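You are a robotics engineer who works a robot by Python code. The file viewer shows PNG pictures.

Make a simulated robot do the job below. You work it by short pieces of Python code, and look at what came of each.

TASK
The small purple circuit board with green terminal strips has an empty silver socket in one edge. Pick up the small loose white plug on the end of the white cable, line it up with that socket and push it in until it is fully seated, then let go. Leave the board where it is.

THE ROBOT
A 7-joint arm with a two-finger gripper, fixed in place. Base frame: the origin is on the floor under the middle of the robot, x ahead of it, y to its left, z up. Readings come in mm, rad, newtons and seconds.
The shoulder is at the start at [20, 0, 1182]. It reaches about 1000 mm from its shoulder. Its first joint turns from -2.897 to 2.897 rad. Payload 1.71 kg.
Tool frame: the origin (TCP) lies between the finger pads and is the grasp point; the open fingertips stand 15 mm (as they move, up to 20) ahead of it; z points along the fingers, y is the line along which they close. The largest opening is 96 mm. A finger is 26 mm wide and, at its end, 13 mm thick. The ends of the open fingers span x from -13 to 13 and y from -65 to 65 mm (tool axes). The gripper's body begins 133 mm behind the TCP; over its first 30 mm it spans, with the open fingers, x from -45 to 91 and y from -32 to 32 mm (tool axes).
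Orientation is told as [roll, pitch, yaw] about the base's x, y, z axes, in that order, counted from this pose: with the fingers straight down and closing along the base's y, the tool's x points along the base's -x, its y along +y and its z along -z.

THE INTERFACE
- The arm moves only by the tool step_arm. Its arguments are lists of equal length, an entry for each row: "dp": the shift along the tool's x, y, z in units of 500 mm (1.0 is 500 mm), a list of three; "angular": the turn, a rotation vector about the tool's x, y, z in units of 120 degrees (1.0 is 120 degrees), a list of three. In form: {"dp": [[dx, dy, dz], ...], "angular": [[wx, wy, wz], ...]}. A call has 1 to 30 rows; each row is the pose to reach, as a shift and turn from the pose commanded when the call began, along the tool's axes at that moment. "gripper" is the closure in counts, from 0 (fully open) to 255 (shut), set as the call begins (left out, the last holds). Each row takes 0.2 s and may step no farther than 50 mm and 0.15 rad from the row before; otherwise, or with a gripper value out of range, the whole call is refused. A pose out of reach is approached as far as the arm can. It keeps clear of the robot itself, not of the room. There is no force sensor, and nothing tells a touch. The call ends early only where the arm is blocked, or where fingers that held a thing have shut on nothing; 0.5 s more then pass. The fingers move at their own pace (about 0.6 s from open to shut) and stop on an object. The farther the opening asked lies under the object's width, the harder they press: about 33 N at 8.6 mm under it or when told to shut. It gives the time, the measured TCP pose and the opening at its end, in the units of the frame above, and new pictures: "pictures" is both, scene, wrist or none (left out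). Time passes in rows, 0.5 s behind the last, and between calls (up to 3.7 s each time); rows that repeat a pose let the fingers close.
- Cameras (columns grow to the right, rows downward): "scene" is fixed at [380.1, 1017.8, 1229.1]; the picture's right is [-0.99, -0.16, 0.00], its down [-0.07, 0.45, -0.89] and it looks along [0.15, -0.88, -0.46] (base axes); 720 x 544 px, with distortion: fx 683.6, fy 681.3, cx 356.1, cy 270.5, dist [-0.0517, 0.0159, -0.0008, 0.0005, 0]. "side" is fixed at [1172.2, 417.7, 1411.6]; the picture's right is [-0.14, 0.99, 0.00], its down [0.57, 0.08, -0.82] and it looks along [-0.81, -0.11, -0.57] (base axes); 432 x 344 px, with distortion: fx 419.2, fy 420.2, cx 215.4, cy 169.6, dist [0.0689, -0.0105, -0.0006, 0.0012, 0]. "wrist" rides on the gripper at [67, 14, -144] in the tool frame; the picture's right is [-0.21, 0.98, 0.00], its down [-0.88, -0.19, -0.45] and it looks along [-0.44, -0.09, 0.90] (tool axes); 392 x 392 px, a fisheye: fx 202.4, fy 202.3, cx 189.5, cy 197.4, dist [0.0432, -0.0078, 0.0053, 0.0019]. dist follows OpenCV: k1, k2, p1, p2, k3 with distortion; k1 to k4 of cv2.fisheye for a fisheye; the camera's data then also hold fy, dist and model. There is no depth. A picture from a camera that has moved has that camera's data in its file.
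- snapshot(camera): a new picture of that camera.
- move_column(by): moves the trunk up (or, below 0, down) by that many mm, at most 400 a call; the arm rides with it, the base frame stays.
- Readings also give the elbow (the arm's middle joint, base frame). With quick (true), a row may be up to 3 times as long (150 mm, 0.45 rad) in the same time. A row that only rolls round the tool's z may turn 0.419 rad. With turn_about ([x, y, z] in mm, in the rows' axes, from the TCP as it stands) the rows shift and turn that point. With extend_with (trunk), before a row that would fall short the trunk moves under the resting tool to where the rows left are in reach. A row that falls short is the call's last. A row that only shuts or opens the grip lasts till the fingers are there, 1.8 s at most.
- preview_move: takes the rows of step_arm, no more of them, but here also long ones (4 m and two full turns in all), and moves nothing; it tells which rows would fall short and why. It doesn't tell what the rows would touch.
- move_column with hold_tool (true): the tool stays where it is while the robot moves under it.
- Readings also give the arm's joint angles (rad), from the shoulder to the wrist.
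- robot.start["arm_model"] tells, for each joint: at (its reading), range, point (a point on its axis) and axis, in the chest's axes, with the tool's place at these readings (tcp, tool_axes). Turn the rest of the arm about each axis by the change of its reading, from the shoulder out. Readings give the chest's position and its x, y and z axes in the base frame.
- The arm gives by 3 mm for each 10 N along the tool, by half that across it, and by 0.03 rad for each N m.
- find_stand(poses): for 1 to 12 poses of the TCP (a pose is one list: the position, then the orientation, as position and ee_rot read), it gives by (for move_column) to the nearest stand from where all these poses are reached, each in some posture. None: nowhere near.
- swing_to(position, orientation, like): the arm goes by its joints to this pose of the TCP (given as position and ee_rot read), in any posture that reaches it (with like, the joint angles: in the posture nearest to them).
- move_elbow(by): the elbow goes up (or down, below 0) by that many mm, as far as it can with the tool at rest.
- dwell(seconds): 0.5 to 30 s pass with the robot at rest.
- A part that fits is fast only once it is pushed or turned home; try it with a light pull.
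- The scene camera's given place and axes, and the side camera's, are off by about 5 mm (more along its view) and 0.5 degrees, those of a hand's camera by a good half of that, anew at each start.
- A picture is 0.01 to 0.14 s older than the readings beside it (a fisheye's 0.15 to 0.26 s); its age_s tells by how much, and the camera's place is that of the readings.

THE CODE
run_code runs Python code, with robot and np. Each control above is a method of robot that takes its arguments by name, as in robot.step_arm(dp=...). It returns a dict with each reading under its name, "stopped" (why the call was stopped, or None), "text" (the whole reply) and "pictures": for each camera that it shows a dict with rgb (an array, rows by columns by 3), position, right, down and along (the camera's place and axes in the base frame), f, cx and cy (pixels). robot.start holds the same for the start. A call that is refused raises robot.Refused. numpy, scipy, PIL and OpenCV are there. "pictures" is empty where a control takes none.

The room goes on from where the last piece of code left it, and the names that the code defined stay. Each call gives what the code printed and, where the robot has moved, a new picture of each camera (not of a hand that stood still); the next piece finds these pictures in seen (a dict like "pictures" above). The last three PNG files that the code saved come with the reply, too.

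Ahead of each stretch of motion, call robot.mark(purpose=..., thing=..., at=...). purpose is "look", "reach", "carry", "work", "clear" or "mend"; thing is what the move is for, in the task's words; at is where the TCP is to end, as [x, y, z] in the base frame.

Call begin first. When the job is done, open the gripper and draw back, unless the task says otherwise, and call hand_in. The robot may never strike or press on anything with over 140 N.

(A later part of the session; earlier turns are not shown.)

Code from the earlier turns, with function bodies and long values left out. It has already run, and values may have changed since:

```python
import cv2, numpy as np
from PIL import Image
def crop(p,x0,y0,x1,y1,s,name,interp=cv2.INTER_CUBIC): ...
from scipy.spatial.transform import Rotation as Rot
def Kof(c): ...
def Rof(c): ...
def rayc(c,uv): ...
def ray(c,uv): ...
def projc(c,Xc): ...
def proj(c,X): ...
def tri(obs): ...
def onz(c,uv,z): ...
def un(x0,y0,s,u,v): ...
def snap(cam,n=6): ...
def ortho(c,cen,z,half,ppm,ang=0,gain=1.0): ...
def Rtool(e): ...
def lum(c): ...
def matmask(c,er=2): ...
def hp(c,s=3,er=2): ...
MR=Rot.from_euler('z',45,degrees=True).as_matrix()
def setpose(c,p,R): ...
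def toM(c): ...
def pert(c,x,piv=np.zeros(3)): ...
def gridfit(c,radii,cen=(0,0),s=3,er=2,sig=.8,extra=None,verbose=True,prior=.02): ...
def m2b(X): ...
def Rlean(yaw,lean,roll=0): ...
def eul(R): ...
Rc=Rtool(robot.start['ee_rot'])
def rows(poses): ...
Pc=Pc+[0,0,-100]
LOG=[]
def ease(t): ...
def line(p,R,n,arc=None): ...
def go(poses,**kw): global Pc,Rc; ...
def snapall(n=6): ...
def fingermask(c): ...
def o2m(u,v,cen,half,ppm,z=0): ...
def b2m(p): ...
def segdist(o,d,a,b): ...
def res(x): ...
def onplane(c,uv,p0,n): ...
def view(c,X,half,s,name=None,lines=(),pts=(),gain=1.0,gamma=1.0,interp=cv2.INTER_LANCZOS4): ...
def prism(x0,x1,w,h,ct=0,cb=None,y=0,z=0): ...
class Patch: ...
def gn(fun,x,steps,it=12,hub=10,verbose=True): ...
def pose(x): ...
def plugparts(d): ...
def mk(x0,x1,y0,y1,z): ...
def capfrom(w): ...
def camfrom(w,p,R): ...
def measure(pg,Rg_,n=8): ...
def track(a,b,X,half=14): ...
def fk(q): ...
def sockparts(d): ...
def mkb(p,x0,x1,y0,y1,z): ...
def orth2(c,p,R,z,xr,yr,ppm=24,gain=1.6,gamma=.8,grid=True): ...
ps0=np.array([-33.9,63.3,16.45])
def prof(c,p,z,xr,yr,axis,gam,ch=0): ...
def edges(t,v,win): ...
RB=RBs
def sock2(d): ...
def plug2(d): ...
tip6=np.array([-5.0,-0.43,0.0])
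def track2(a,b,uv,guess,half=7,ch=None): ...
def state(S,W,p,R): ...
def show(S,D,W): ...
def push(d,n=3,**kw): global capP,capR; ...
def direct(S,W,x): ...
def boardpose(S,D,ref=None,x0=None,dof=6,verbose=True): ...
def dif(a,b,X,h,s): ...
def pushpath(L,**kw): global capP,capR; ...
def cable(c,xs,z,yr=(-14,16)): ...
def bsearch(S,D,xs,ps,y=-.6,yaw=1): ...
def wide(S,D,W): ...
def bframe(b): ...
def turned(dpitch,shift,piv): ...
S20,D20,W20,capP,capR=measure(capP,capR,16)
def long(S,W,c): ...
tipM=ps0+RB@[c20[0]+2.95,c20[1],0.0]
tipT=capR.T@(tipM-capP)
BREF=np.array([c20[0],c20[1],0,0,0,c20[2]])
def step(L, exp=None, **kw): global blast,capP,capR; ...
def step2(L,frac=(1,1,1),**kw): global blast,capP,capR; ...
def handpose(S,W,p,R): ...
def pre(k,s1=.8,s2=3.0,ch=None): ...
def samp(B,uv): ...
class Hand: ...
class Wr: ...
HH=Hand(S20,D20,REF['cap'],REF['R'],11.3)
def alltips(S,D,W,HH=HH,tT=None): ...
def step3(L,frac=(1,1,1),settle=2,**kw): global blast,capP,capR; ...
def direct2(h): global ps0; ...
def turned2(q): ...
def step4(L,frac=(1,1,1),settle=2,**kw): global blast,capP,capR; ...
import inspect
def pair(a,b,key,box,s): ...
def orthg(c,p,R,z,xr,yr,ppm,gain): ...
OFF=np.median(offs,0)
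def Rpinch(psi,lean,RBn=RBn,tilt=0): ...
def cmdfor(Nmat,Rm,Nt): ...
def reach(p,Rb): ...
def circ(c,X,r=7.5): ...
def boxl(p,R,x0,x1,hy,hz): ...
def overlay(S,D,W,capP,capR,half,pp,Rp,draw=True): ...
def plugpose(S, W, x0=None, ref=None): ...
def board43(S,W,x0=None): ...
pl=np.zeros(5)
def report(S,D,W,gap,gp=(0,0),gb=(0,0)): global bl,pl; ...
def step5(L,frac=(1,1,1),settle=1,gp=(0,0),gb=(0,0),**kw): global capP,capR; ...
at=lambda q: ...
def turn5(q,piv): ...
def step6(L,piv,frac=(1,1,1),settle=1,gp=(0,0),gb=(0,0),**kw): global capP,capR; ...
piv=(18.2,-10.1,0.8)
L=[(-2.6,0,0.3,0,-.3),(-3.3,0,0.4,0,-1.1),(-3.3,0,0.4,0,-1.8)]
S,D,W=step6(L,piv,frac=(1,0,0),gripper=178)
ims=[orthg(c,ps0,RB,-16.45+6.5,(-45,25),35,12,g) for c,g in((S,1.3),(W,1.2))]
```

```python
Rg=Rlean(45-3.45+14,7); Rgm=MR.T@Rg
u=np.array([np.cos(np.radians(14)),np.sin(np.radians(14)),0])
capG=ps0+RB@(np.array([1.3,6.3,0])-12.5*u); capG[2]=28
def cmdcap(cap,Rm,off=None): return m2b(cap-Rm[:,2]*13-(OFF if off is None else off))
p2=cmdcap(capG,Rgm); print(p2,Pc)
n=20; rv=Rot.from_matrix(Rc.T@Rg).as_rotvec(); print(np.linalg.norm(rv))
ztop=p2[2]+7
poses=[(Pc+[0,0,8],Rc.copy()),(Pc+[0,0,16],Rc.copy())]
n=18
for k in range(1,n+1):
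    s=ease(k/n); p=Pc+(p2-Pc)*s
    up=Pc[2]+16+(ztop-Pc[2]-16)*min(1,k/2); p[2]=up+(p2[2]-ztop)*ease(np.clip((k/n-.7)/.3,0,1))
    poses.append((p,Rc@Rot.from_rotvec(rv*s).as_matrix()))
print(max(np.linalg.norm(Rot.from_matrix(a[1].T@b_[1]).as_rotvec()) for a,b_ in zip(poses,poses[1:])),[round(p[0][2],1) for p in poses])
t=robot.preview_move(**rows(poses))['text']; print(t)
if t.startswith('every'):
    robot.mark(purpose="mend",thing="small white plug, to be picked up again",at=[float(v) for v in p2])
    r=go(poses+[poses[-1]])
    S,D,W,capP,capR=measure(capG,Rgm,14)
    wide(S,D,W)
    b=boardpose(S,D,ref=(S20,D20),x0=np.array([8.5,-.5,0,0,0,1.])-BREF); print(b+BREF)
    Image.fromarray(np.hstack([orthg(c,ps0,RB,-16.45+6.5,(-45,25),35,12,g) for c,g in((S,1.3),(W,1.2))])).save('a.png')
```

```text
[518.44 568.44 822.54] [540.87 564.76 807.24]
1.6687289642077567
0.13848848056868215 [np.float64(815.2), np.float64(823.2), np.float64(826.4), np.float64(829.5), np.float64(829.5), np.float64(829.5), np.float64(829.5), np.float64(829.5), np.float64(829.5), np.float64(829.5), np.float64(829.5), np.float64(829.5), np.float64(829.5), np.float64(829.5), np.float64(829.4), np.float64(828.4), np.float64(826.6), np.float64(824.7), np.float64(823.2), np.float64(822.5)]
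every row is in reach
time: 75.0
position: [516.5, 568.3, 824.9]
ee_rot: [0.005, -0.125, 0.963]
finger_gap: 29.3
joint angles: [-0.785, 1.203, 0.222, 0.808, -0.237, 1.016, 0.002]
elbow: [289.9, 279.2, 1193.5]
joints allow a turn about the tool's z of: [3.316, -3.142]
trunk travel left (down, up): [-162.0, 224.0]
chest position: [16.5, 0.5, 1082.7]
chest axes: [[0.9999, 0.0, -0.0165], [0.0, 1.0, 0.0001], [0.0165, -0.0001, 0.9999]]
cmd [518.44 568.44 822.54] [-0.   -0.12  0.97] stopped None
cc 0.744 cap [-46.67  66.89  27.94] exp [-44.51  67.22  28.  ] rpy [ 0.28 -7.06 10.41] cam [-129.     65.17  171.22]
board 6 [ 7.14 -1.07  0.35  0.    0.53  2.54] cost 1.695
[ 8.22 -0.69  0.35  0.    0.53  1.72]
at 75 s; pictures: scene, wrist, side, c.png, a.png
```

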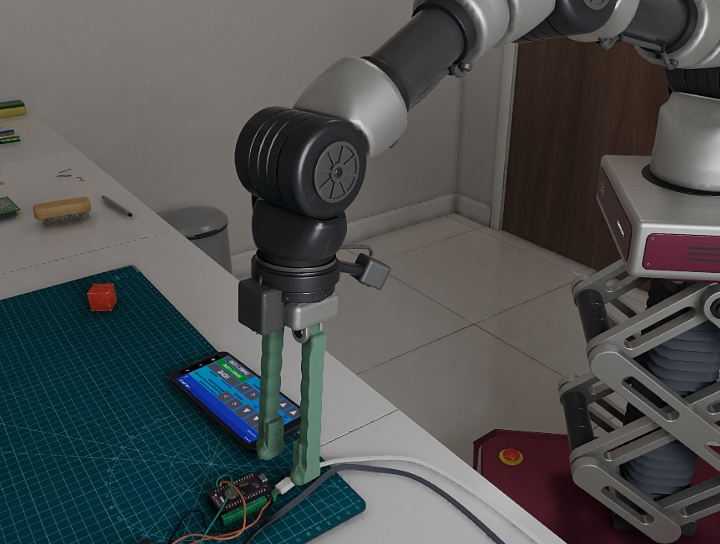

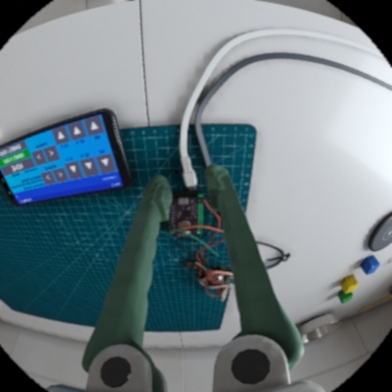

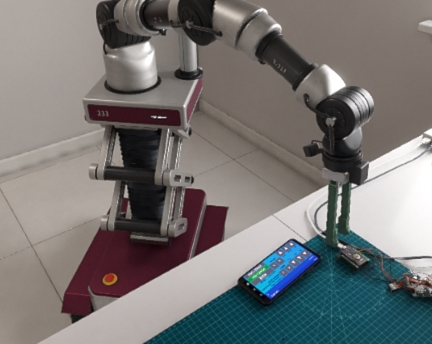

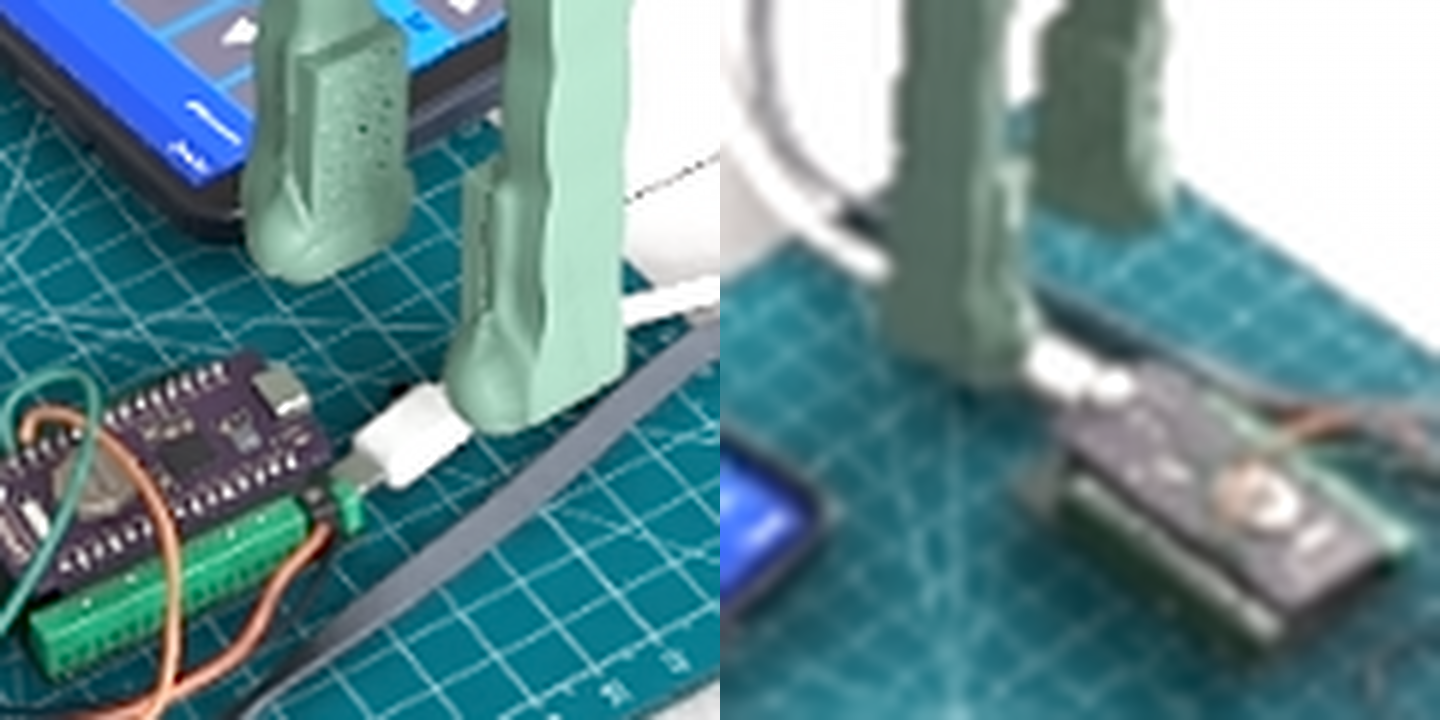

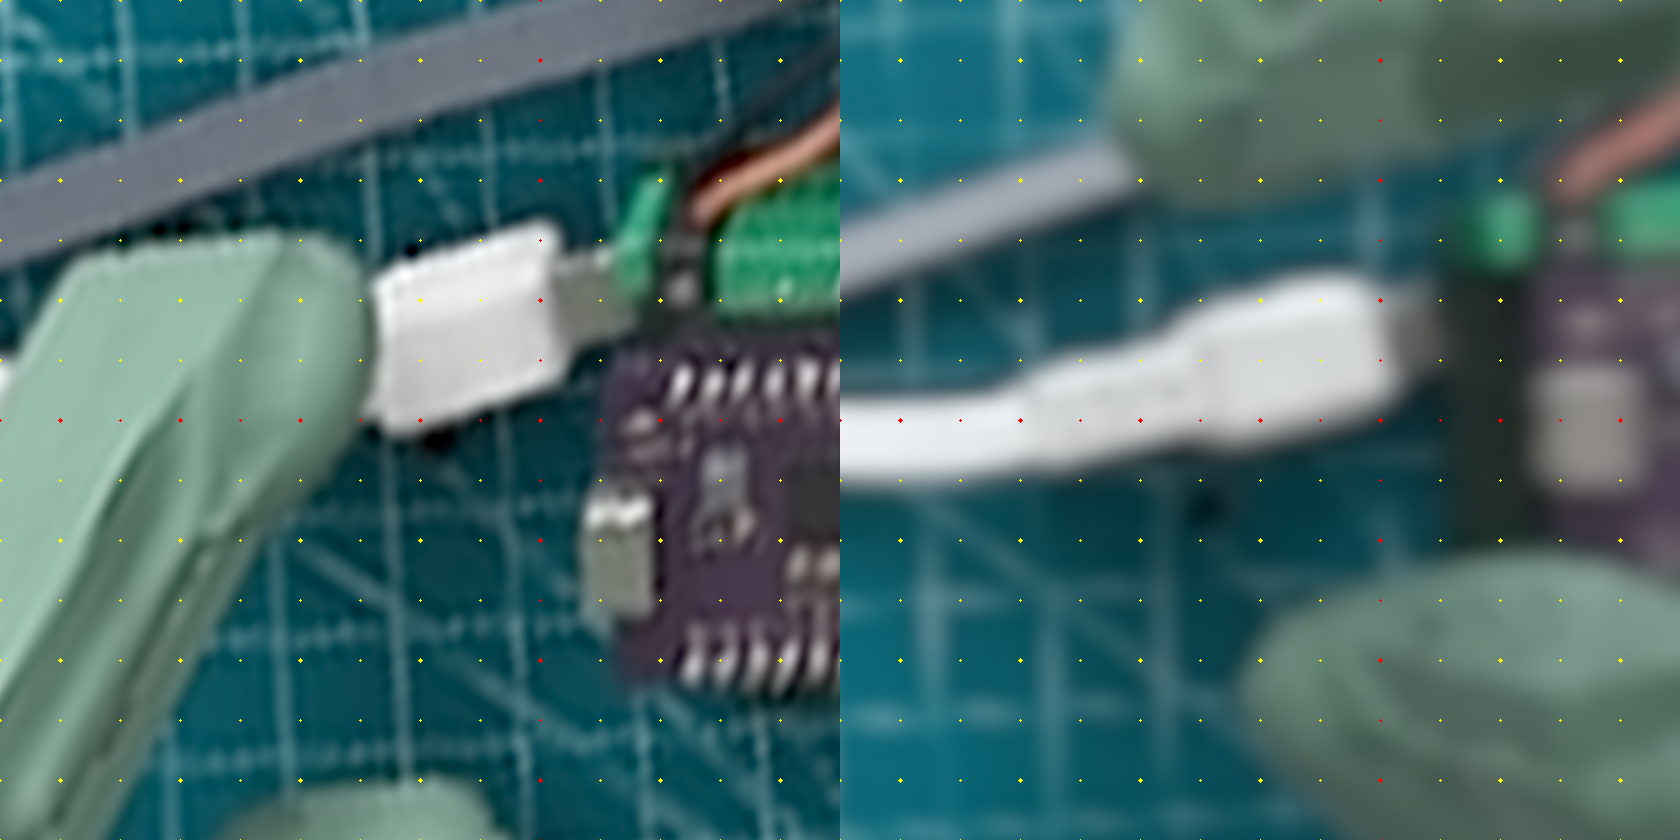

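```python
S50,D50,W50=S,D,W
tgt=capG+RB@(np.array([u[1],-u[0],0])*0.8); tgt[2]=8.6
d=tgt-capP; print(d)
p2=Pc+MR@d
poses=[(Pc+MR@(d*np.array([ease(min(1,k/3)),ease(min(1,k/3)),ease(k/6)])),Rc.copy()) for k in range(1,7)]
robot.mark(purpose="mend",thing="small white plug, to be picked up again",at=[float(v) for v in p2])
r=go(poses+[poses[-1]],gripper=208)
S,D,W,capP,capR=measure(tgt,capR,14)
wide(S,D,W)
Image.fromarray(np.hstack([orthg(c,ps0,RB,-16.45+6.5,(-45,25),35,12,g) for c,g in((S,1.3),(W,1.2))])).save('a.png')
```

```text
[  2.3   -0.45 -19.34]
time: 76.6
position: [517.3, 569.2, 806.6]
ee_rot: [0.0, -0.129, 0.964]
finger_gap: 17.0
joint angles: [-0.789, 1.234, 0.216, 0.796, -0.241, 0.99, 0.003]
elbow: [289.4, 283.6, 1182.9]
joints allow a turn about the tool's z of: [3.316, -3.142]
trunk travel left (down, up): [-162.0, 224.0]
chest position: [16.6, 0.5, 1082.7]
chest axes: [[0.9999, 0.0, -0.0166], [0.0, 1.0, 0.0], [0.0166, 0.0, 0.9999]]
cmd [520.38 569.75 803.2 ] [-0.   -0.12  0.97] stopped None
cc 0.752 cap [-44.82  66.41   9.66] exp [-44.37  66.44   8.6 ] rpy [ 0.04 -7.44 10.48] cam [-128.19   65.07  152.35]
at 77 s; pictures: scene, wrist, side, c.png, a.png
```

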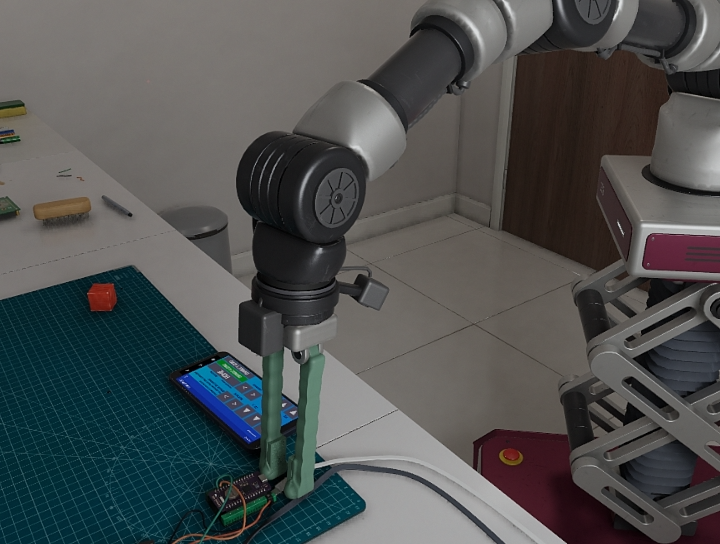

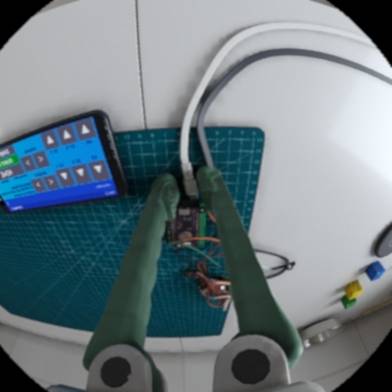

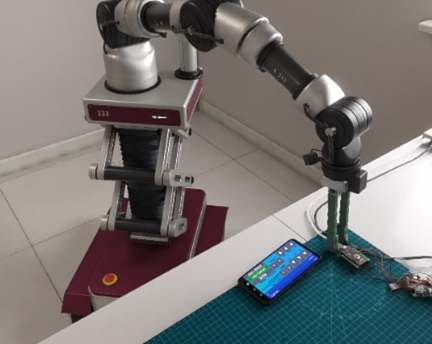

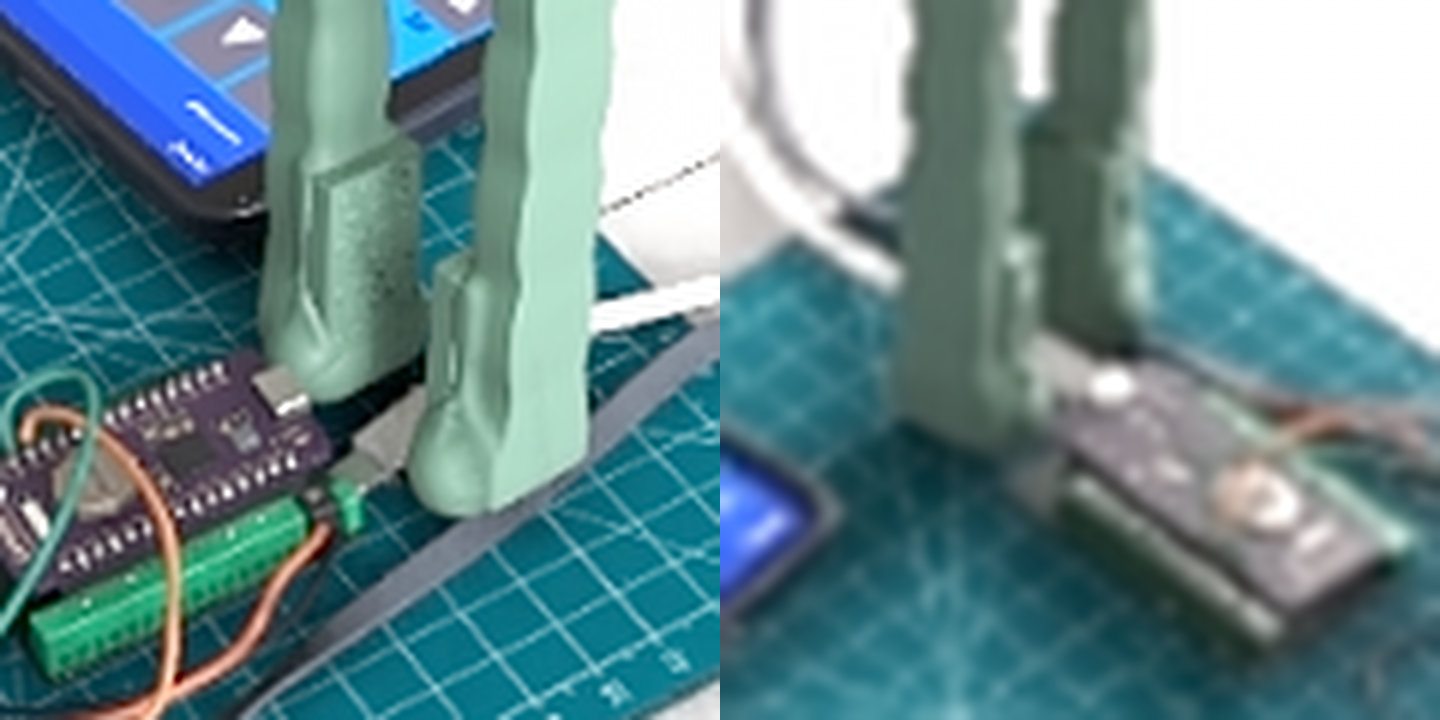

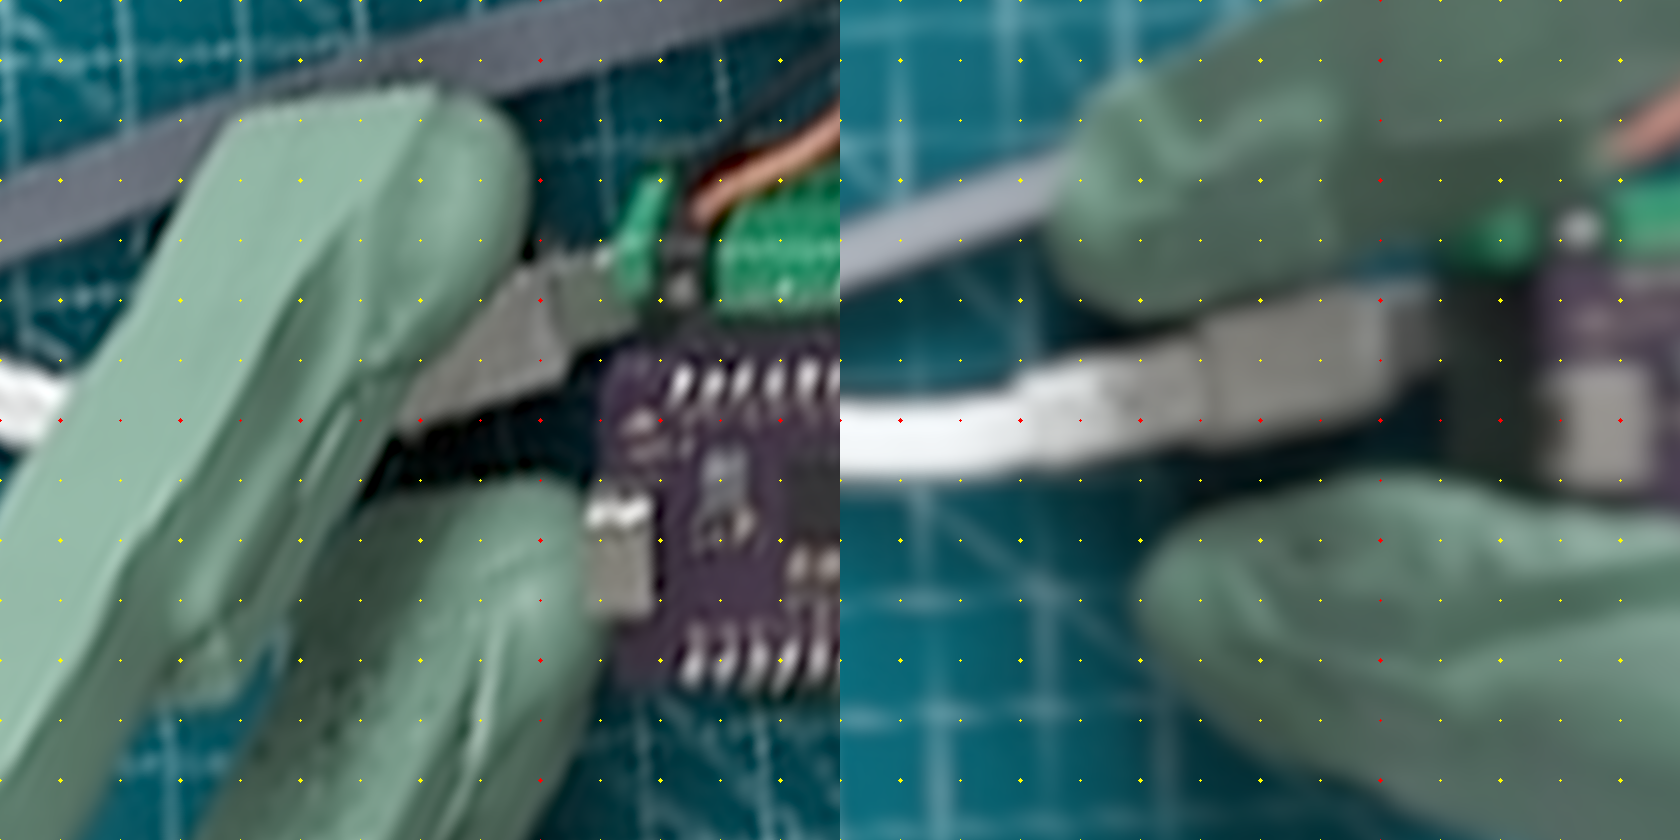

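```python
p2=Pc+[0,0,-1.6]
robot.mark(purpose="mend",thing="small white plug, picked up again",at=[float(v) for v in p2])
r=go([(p2,Rc.copy())])
r=go([(Pc.copy(),Rc.copy())]*2,gripper=255)
S,D,W,capP,capR=measure(capP+[0,0,-1],capR,14)
wide(S,D,W)
W4_=LOG[4]['Wm']
def crop(w): return cv2.resize((np.clip(w['f32'][150:230,150:230]*1.4/255,0,1)**.7*255).astype(np.uint8),None,fx=9,fy=9,interpolation=cv2.INTER_LANCZOS4)
Image.fromarray(np.hstack([crop(W4_),crop(W)])).save('a.png')
print(track2(W4_,W,(184,169),[0,0],5,0),track2(W4_,W,(190,197),[0,0],5,0))
```

```text
time: 77.0
position: [517.2, 569.2, 806.4]
ee_rot: [0.002, -0.129, 0.964]
finger_gap: 17.0
joint angles: [-0.789, 1.236, 0.216, 0.796, -0.241, 0.99, 0.002]
elbow: [289.4, 283.6, 1182.9]
joints allow a turn about the tool's z of: [3.316, -3.142]
trunk travel left (down, up): [-162.0, 224.0]
chest position: [16.5, 0.4, 1082.7]
chest axes: [[0.9999, 0.0, -0.0165], [0.0, 1.0, 0.0001], [0.0165, -0.0001, 0.9999]]
cmd [520.38 569.75 801.6 ] [-0.   -0.12  0.97] stopped None
time: 77.8
position: [518.4, 570.0, 806.6]
ee_rot: [0.002, -0.126, 0.968]
finger_gap: 10.6
joint angles: [-0.789, 1.241, 0.218, 0.785, -0.241, 0.998, -0.005]
elbow: [292.2, 285.4, 1176.8]
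joints allow a turn about the tool's z of: [3.316, -3.142]
trunk travel left (down, up): [-162.0, 224.0]
chest position: [16.4, 0.5, 1082.7]
chest axes: [[0.9999, 0.0, -0.0164], [0.0, 1.0, 0.0], [0.0164, 0.0, 0.9999]]
cmd [520.38 569.75 801.6 ] [-0.   -0.12  0.97] stopped None
cc 0.756 cap [-44.82  66.88   8.68] exp [-44.82  66.41   8.66] rpy [ 0.17 -7.26 10.77] cam [-127.7    64.84  151.64]
[0.33 0.42] [-0.51 -2.  ]
at 78 s; pictures: scene, wrist, side, c.png, a.png
```

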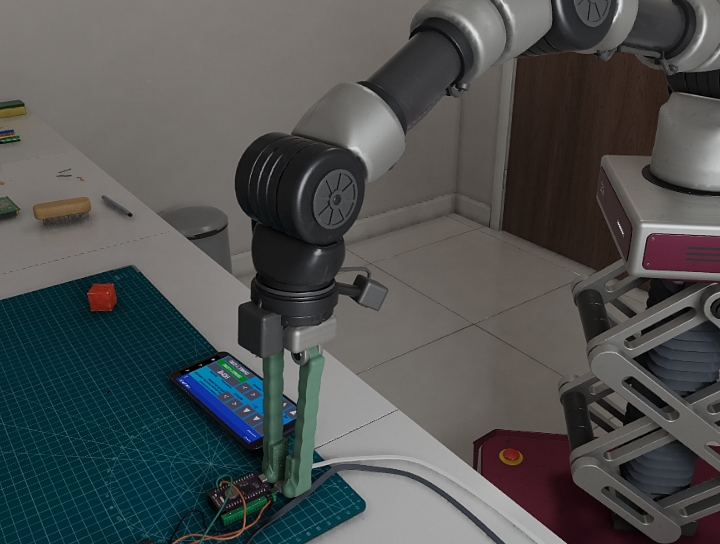

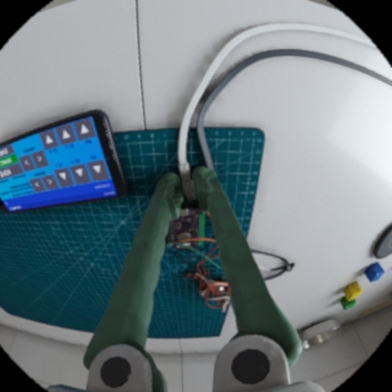

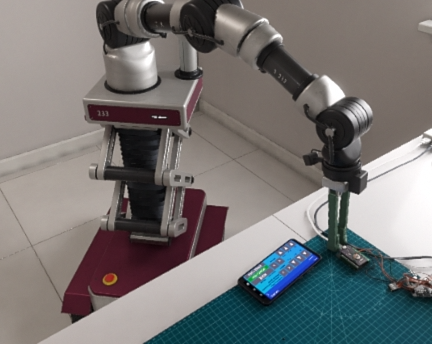

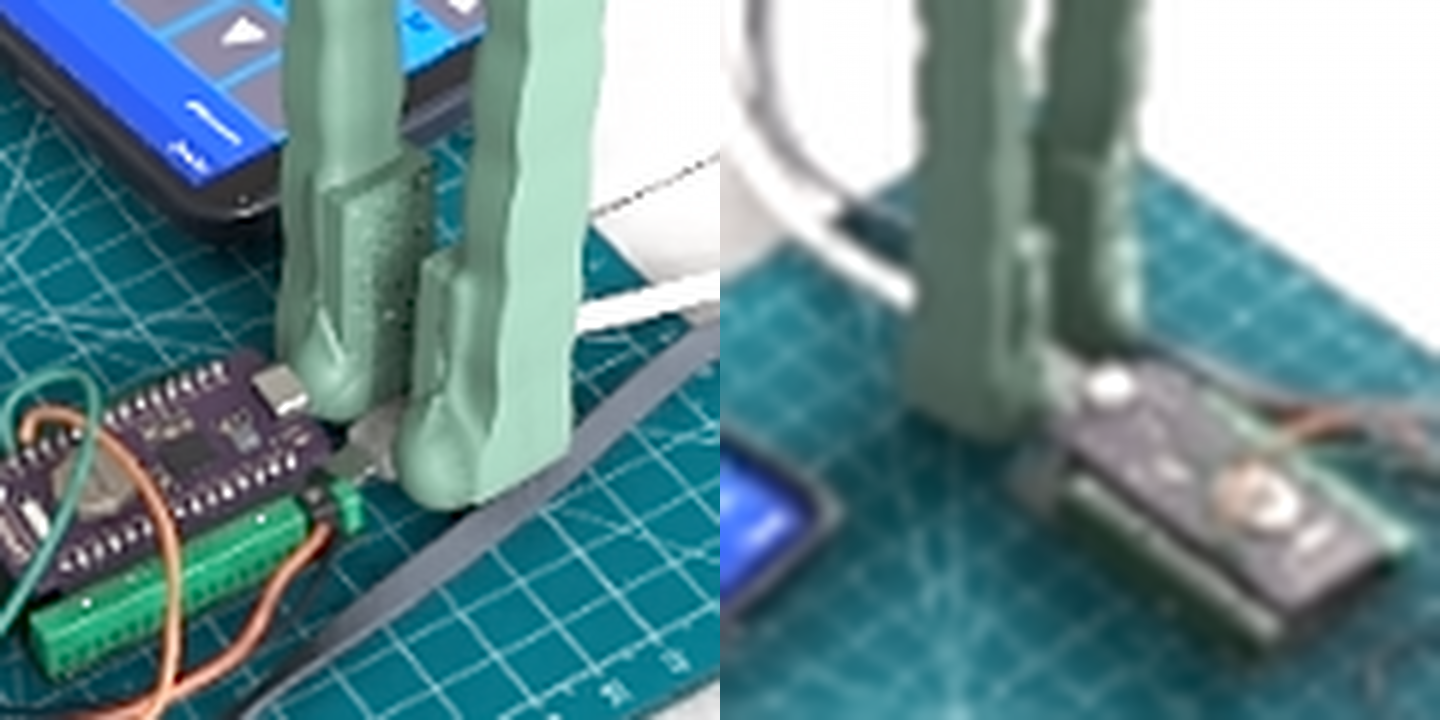

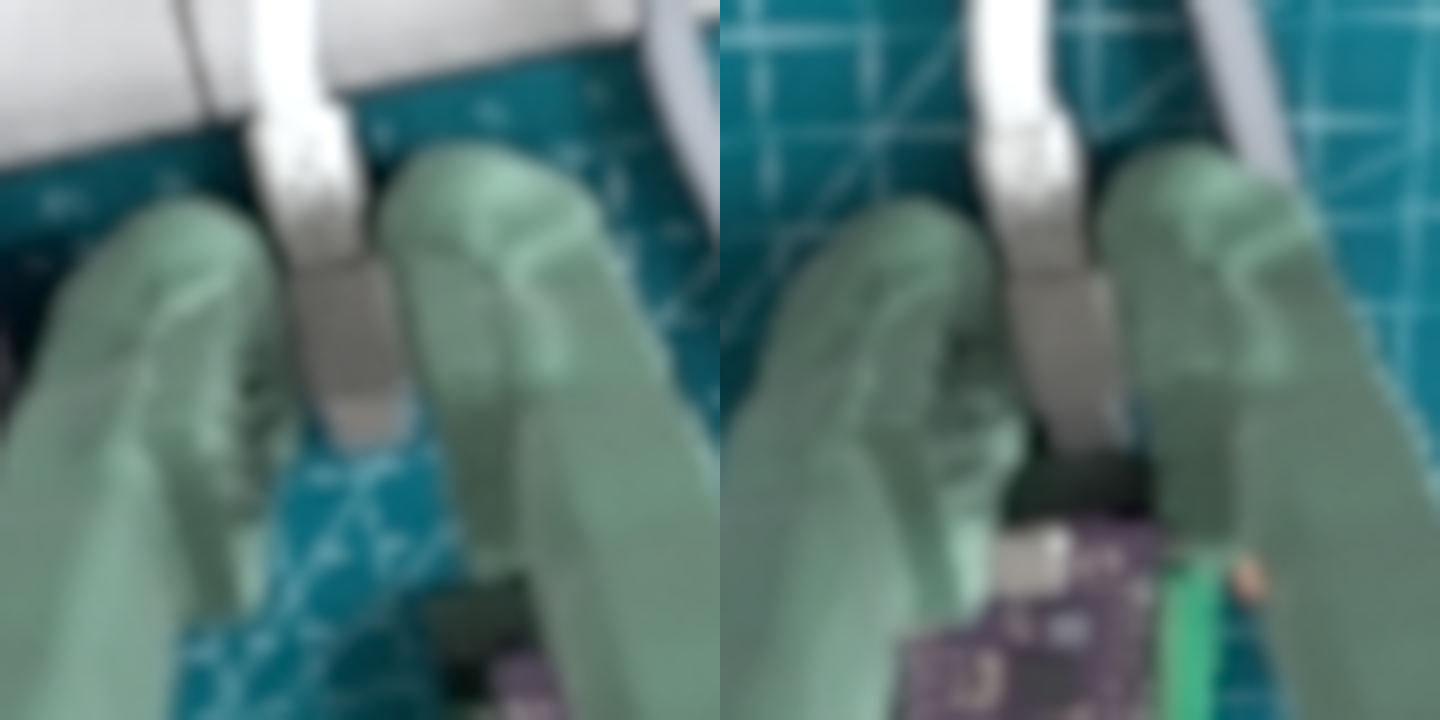

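```python
S52,D52,W52=S,D,W
b=boardpose(S,D,ref=(S20,D20),x0=b); c=boardpose(S,D,ref=(S20,D20),x0=b[[0,1,5]],dof=3); B=b+BREF; C=c+BREF[[0,1,5]]; print(B,C)
pN,RN=bframe([C[0],C[1],0,0,0,C[2]])
Ri=Rlean(45-3.45+C[2],7); Rim=MR.T@Ri
tgt=pN+RN@[-21.3,0.3,4.7]
OFF2=np.array([2.6,5.9,-1.6])
p2=cmdcap(tgt,Rim,OFF2); print(p2)
rv=Rot.from_matrix(Rc.T@Ri).as_rotvec(); poses=[]; n=8
for k in range(1,n+1):
    t=k/n; s=ease(t); p=Pc+(p2-Pc)*s+MR@RN@np.array([-3.5,0,0])*np.sin(np.pi*t)+np.array([0,0,3.])*np.sin(np.pi*t)*(1-t)*1.5
    poses.append((p,Rc@Rot.from_rotvec(rv*s).as_matrix()))
robot.mark(purpose="carry",thing="small white plug, lined up with the silver socket",at=[float(v) for v in p2])
r=go(poses+[poses[-1]])
S,D,W,capP,capR=measure(tgt,Rim,14)
wide(S,D,W)
b=boardpose(S,D,ref=(S20,D20),x0=b); c=boardpose(S,D,ref=(S20,D20),x0=b[[0,1,5]],dof=3); B=b+BREF; C=c+BREF[[0,1,5]]; print(B,C)
pN,RN=bframe([C[0],C[1],0,0,0,C[2]]); print('cap in board',RN.T@(capP-pN))
print(track2(LOG[6]['Wm'],W,(184,169),[0,0],5,0))
def cmp(items,name='b.png'):
    ims=[]
    for s,w,cc in items:
        p,R=bframe([cc[0],cc[1],0,0,0,cc[2]]); ims.append(np.vstack([orth2(k,p,R,0.5,(-14,8),8,24,g,.7) for k,g in((s,1.7),(w,1.5))]))
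    Image.fromarray(np.hstack(ims)).save(name)
cmp([(LOG[5]['S'],LOG[5]['Wm'],(0,0,0)),(LOG[8]['S'],LOG[8]['Wm'],(0,0,0)),(S,W,C)])
print(tip6,tipM,tipT)
```

```text
board 6 [ 7.1  -1.28  0.19 -0.14  0.38  2.7 ] cost 1.669
board 3 [ 7.09 -1.38  2.94] cost 1.690
[ 8.18 -0.9   0.19 -0.14  0.38  1.88] [ 8.17 -1.    2.12]
[520.12 564.37 815.65]
time: 79.8
position: [519.2, 563.5, 818.2]
ee_rot: [0.001, -0.122, 0.762]
finger_gap: 10.6
joint angles: [-0.808, 1.204, 0.166, 0.819, -0.211, 1.0, 0.201]
elbow: [285.5, 287.2, 1191.6]
joints allow a turn about the tool's z of: [3.142, -3.316]
trunk travel left (down, up): [-162.0, 224.0]
chest position: [16.7, 0.7, 1082.7]
chest axes: [[0.9999, 0.0, -0.0167], [0.0, 1.0, -0.0002], [0.0167, 0.0002, 0.9999]]
cmd [520.12 564.37 815.65] [ 0.   -0.12  0.76] stopped None
cc 0.807 cap [-48.45  62.07  21.69] exp [-47.09  62.61  21.15] rpy [ 0.18 -7.09 -1.07] cam [-129.55   77.06  164.89]
board 6 [ 7.07 -1.4   0.03 -0.19  0.19  2.85] cost 1.740
board 3 [ 7.09 -1.4   2.97] cost 1.747
[ 8.15 -1.02  0.03 -0.19  0.19  2.03] [ 8.17 -1.02  2.15]
cap in board [-22.65  -0.23   5.24]
[ 0.18 -0.21]
[-5.   -0.43  0.  ] [-29.85  63.44  16.45] [-19.09  -0.53  -0.22]
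at 80 s; pictures: scene, wrist, side, c.png, b.png
```

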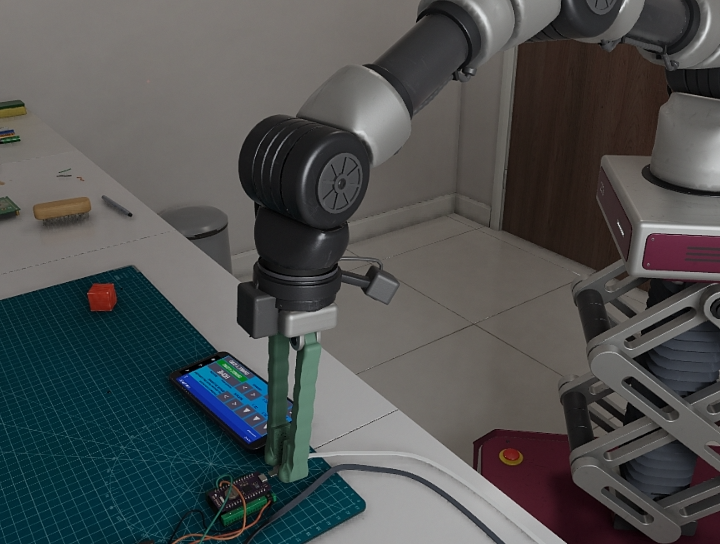

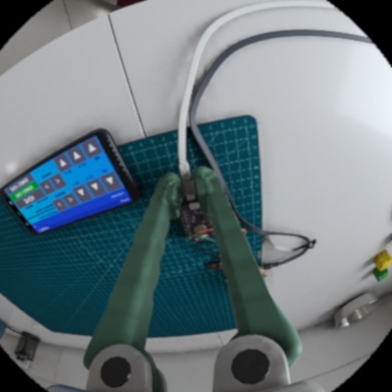

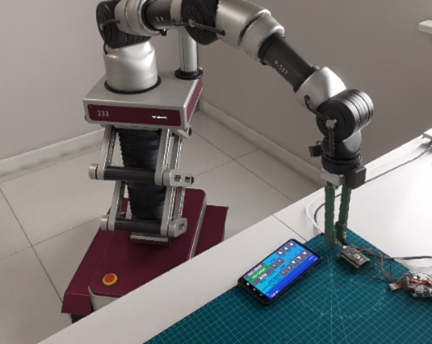

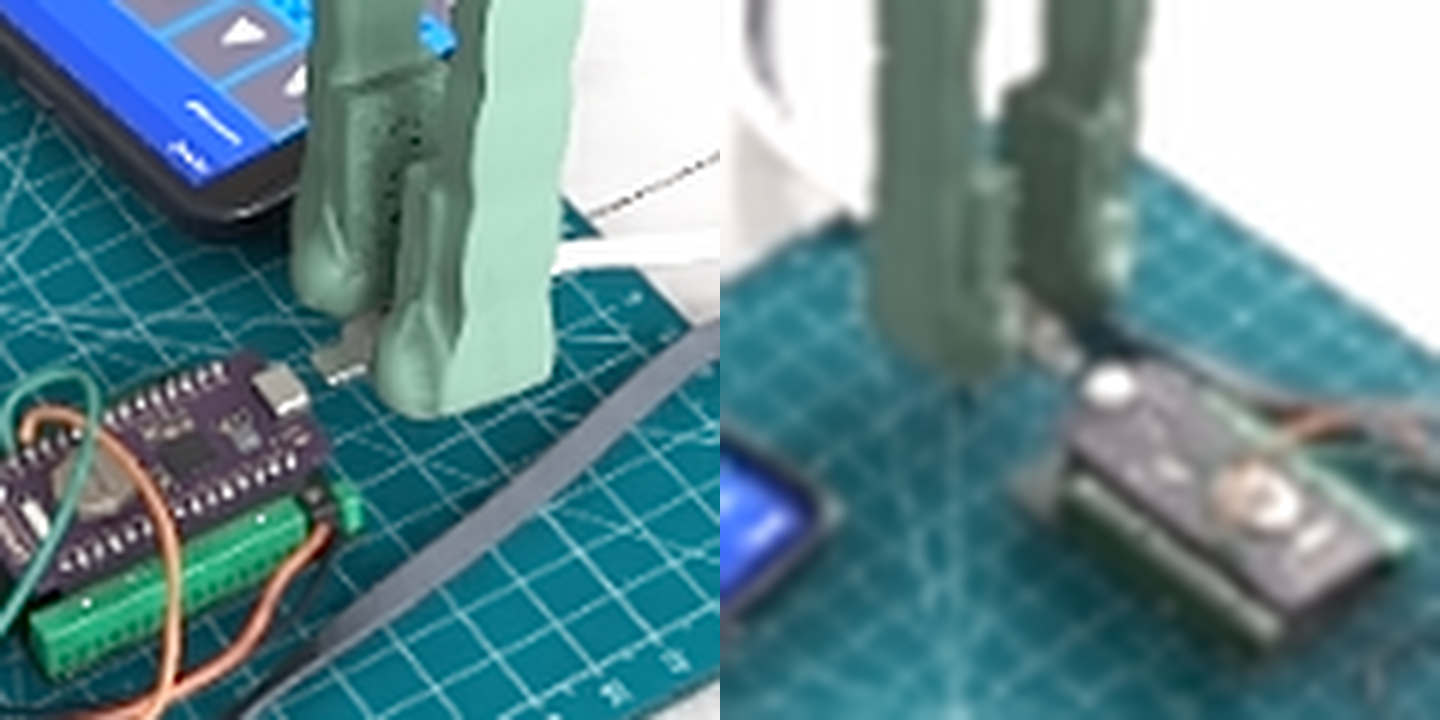

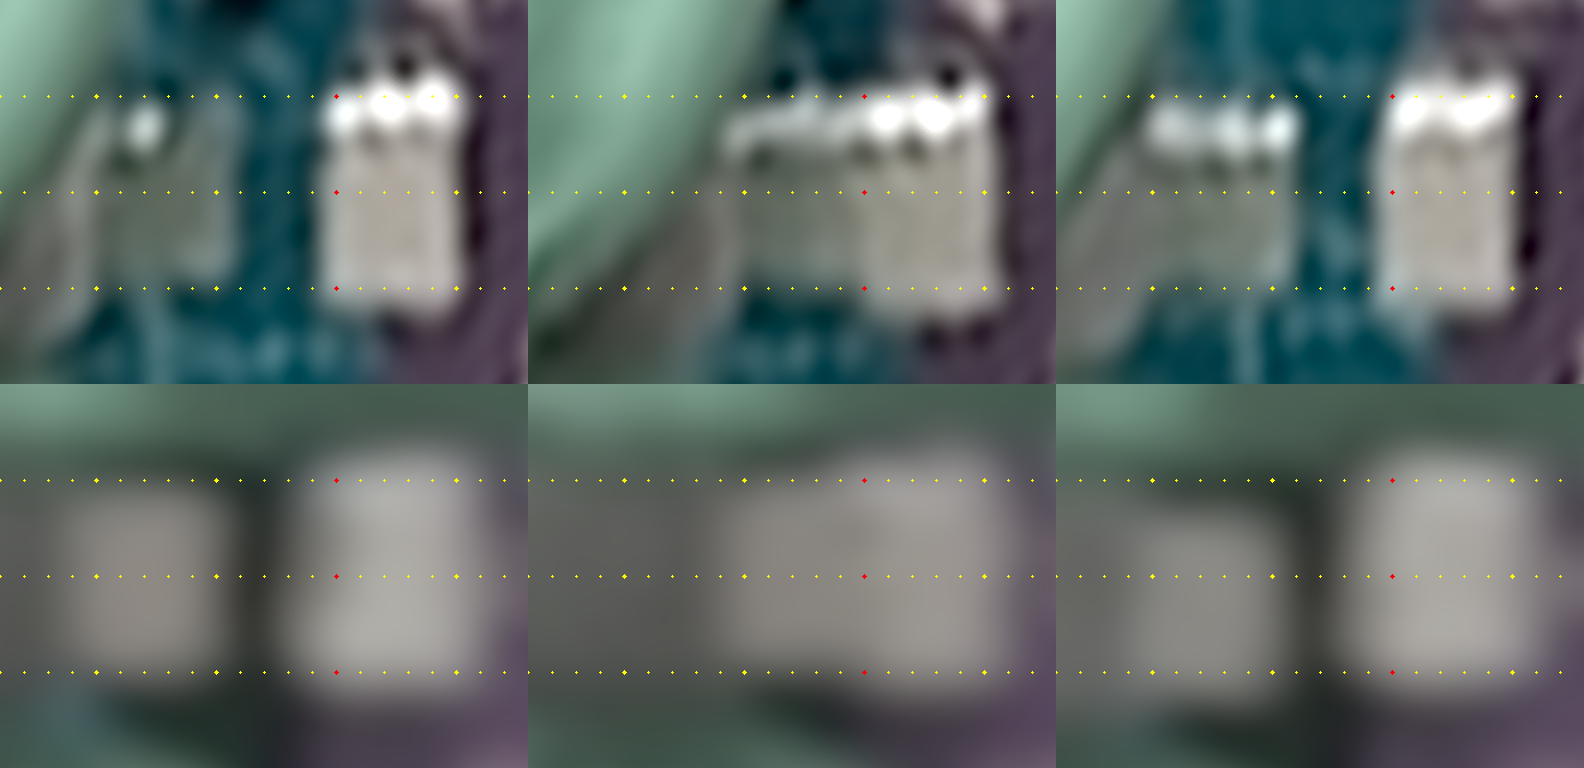

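```python
S53,D53,W53=S,D,W; C53=C.copy(); cap53,capR53=capP.copy(),capR.copy()
def oimg(c,cc,xr,yr,z=0.5,ppm=10):
    p,R=bframe([cc[0],cc[1],0,0,0,cc[2]])
    xs=np.arange(xr[0],xr[1],1/ppm); ys=np.arange(yr[0],yr[1],1/ppm); a,b_=np.meshgrid(xs,ys)
    uv=proj(c,p+np.c_[a.ravel(),b_.ravel(),np.full(a.size,z)]@R.T).reshape(*a.shape,2).astype(np.float32)
    return xs,ys,cv2.remap(c['f32'],uv[...,0],uv[...,1],cv2.INTER_CUBIC)
def plot(curves,xr,w=760,h=300,ymax=160):
    im=np.full((h,w,3),255,np.uint8)
    for x in range(int(xr[0]),int(xr[1])+1):
        X=int((x-xr[0])/(xr[1]-xr[0])*w); cv2.line(im,(X,0),(X,h),(220,220,220),1); cv2.putText(im,str(x),(X+2,12),0,.4,(0,0,0))
    for x,y,col in curves:
        cv2.polylines(im,[np.round(np.c_[(x-xr[0])/(xr[1]-xr[0])*w,h-y/ymax*h]*16).astype(np.int32)],False,col,1,cv2.LINE_AA,4)
    return im
def profs(sets,name='a.png'):
    rowsI=[]
    for k in (0,1):
        cy=[];cx=[]
        for (cams,cc,xt,col,yc) in sets:
            xs,ys,I=oimg(cams[k],cc,(xt-4,xt-1),(-7,7)); cy.append((ys,I[...,0].mean(1),col))
            xs,ys,I=oimg(cams[k],cc,(1,4),(-7,7)); cy.append((ys,I[...,0].mean(1),tuple(int(120+v*.5) for v in col)))
            xs,ys,I=oimg(cams[k],cc,(-13,7),(yc-2,yc+1.5)); cx.append((xs,I[...,0].mean(0),col))
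        rowsI.append(np.hstack([plot(cy,(-7,7),ymax=180 if k==0 else 120),plot(cx,(-13,7),ymax=120)]))
    Image.fromarray(np.vstack(rowsI)).save(name)
profs([((LOG[5]['S'],LOG[5]['Wm']),(0,0,0),-4.5,(255,0,0),-.5),((S,W),C,-4.3,(0,0,255),-1)])
def crop(w): return cv2.resize((np.clip(w['f32'][150:220,160:215]*1.4/255,0,1)**.7*255).astype(np.uint8),None,fx=12,fy=12,interpolation=cv2.INTER_LANCZOS4)
Image.fromarray(np.hstack([crop(LOG[5]['Wm']),crop(W)])).save('b.png')
Image.fromarray(np.vstack([np.hstack([view(s,cp+[10,0,-3],26,14,gain=1.8,gamma=.7),view(d,cp+[0,0,-3],26,14,gain=1.5,gamma=.7)]) for s,d,cp in((LOG[5]['S'],LOG[5]['D'],LOG[5]['cap']),(S,D,capP))])).save('c.png')
```

```text
at 80 s; pictures: a.png, b.png, c.png
```

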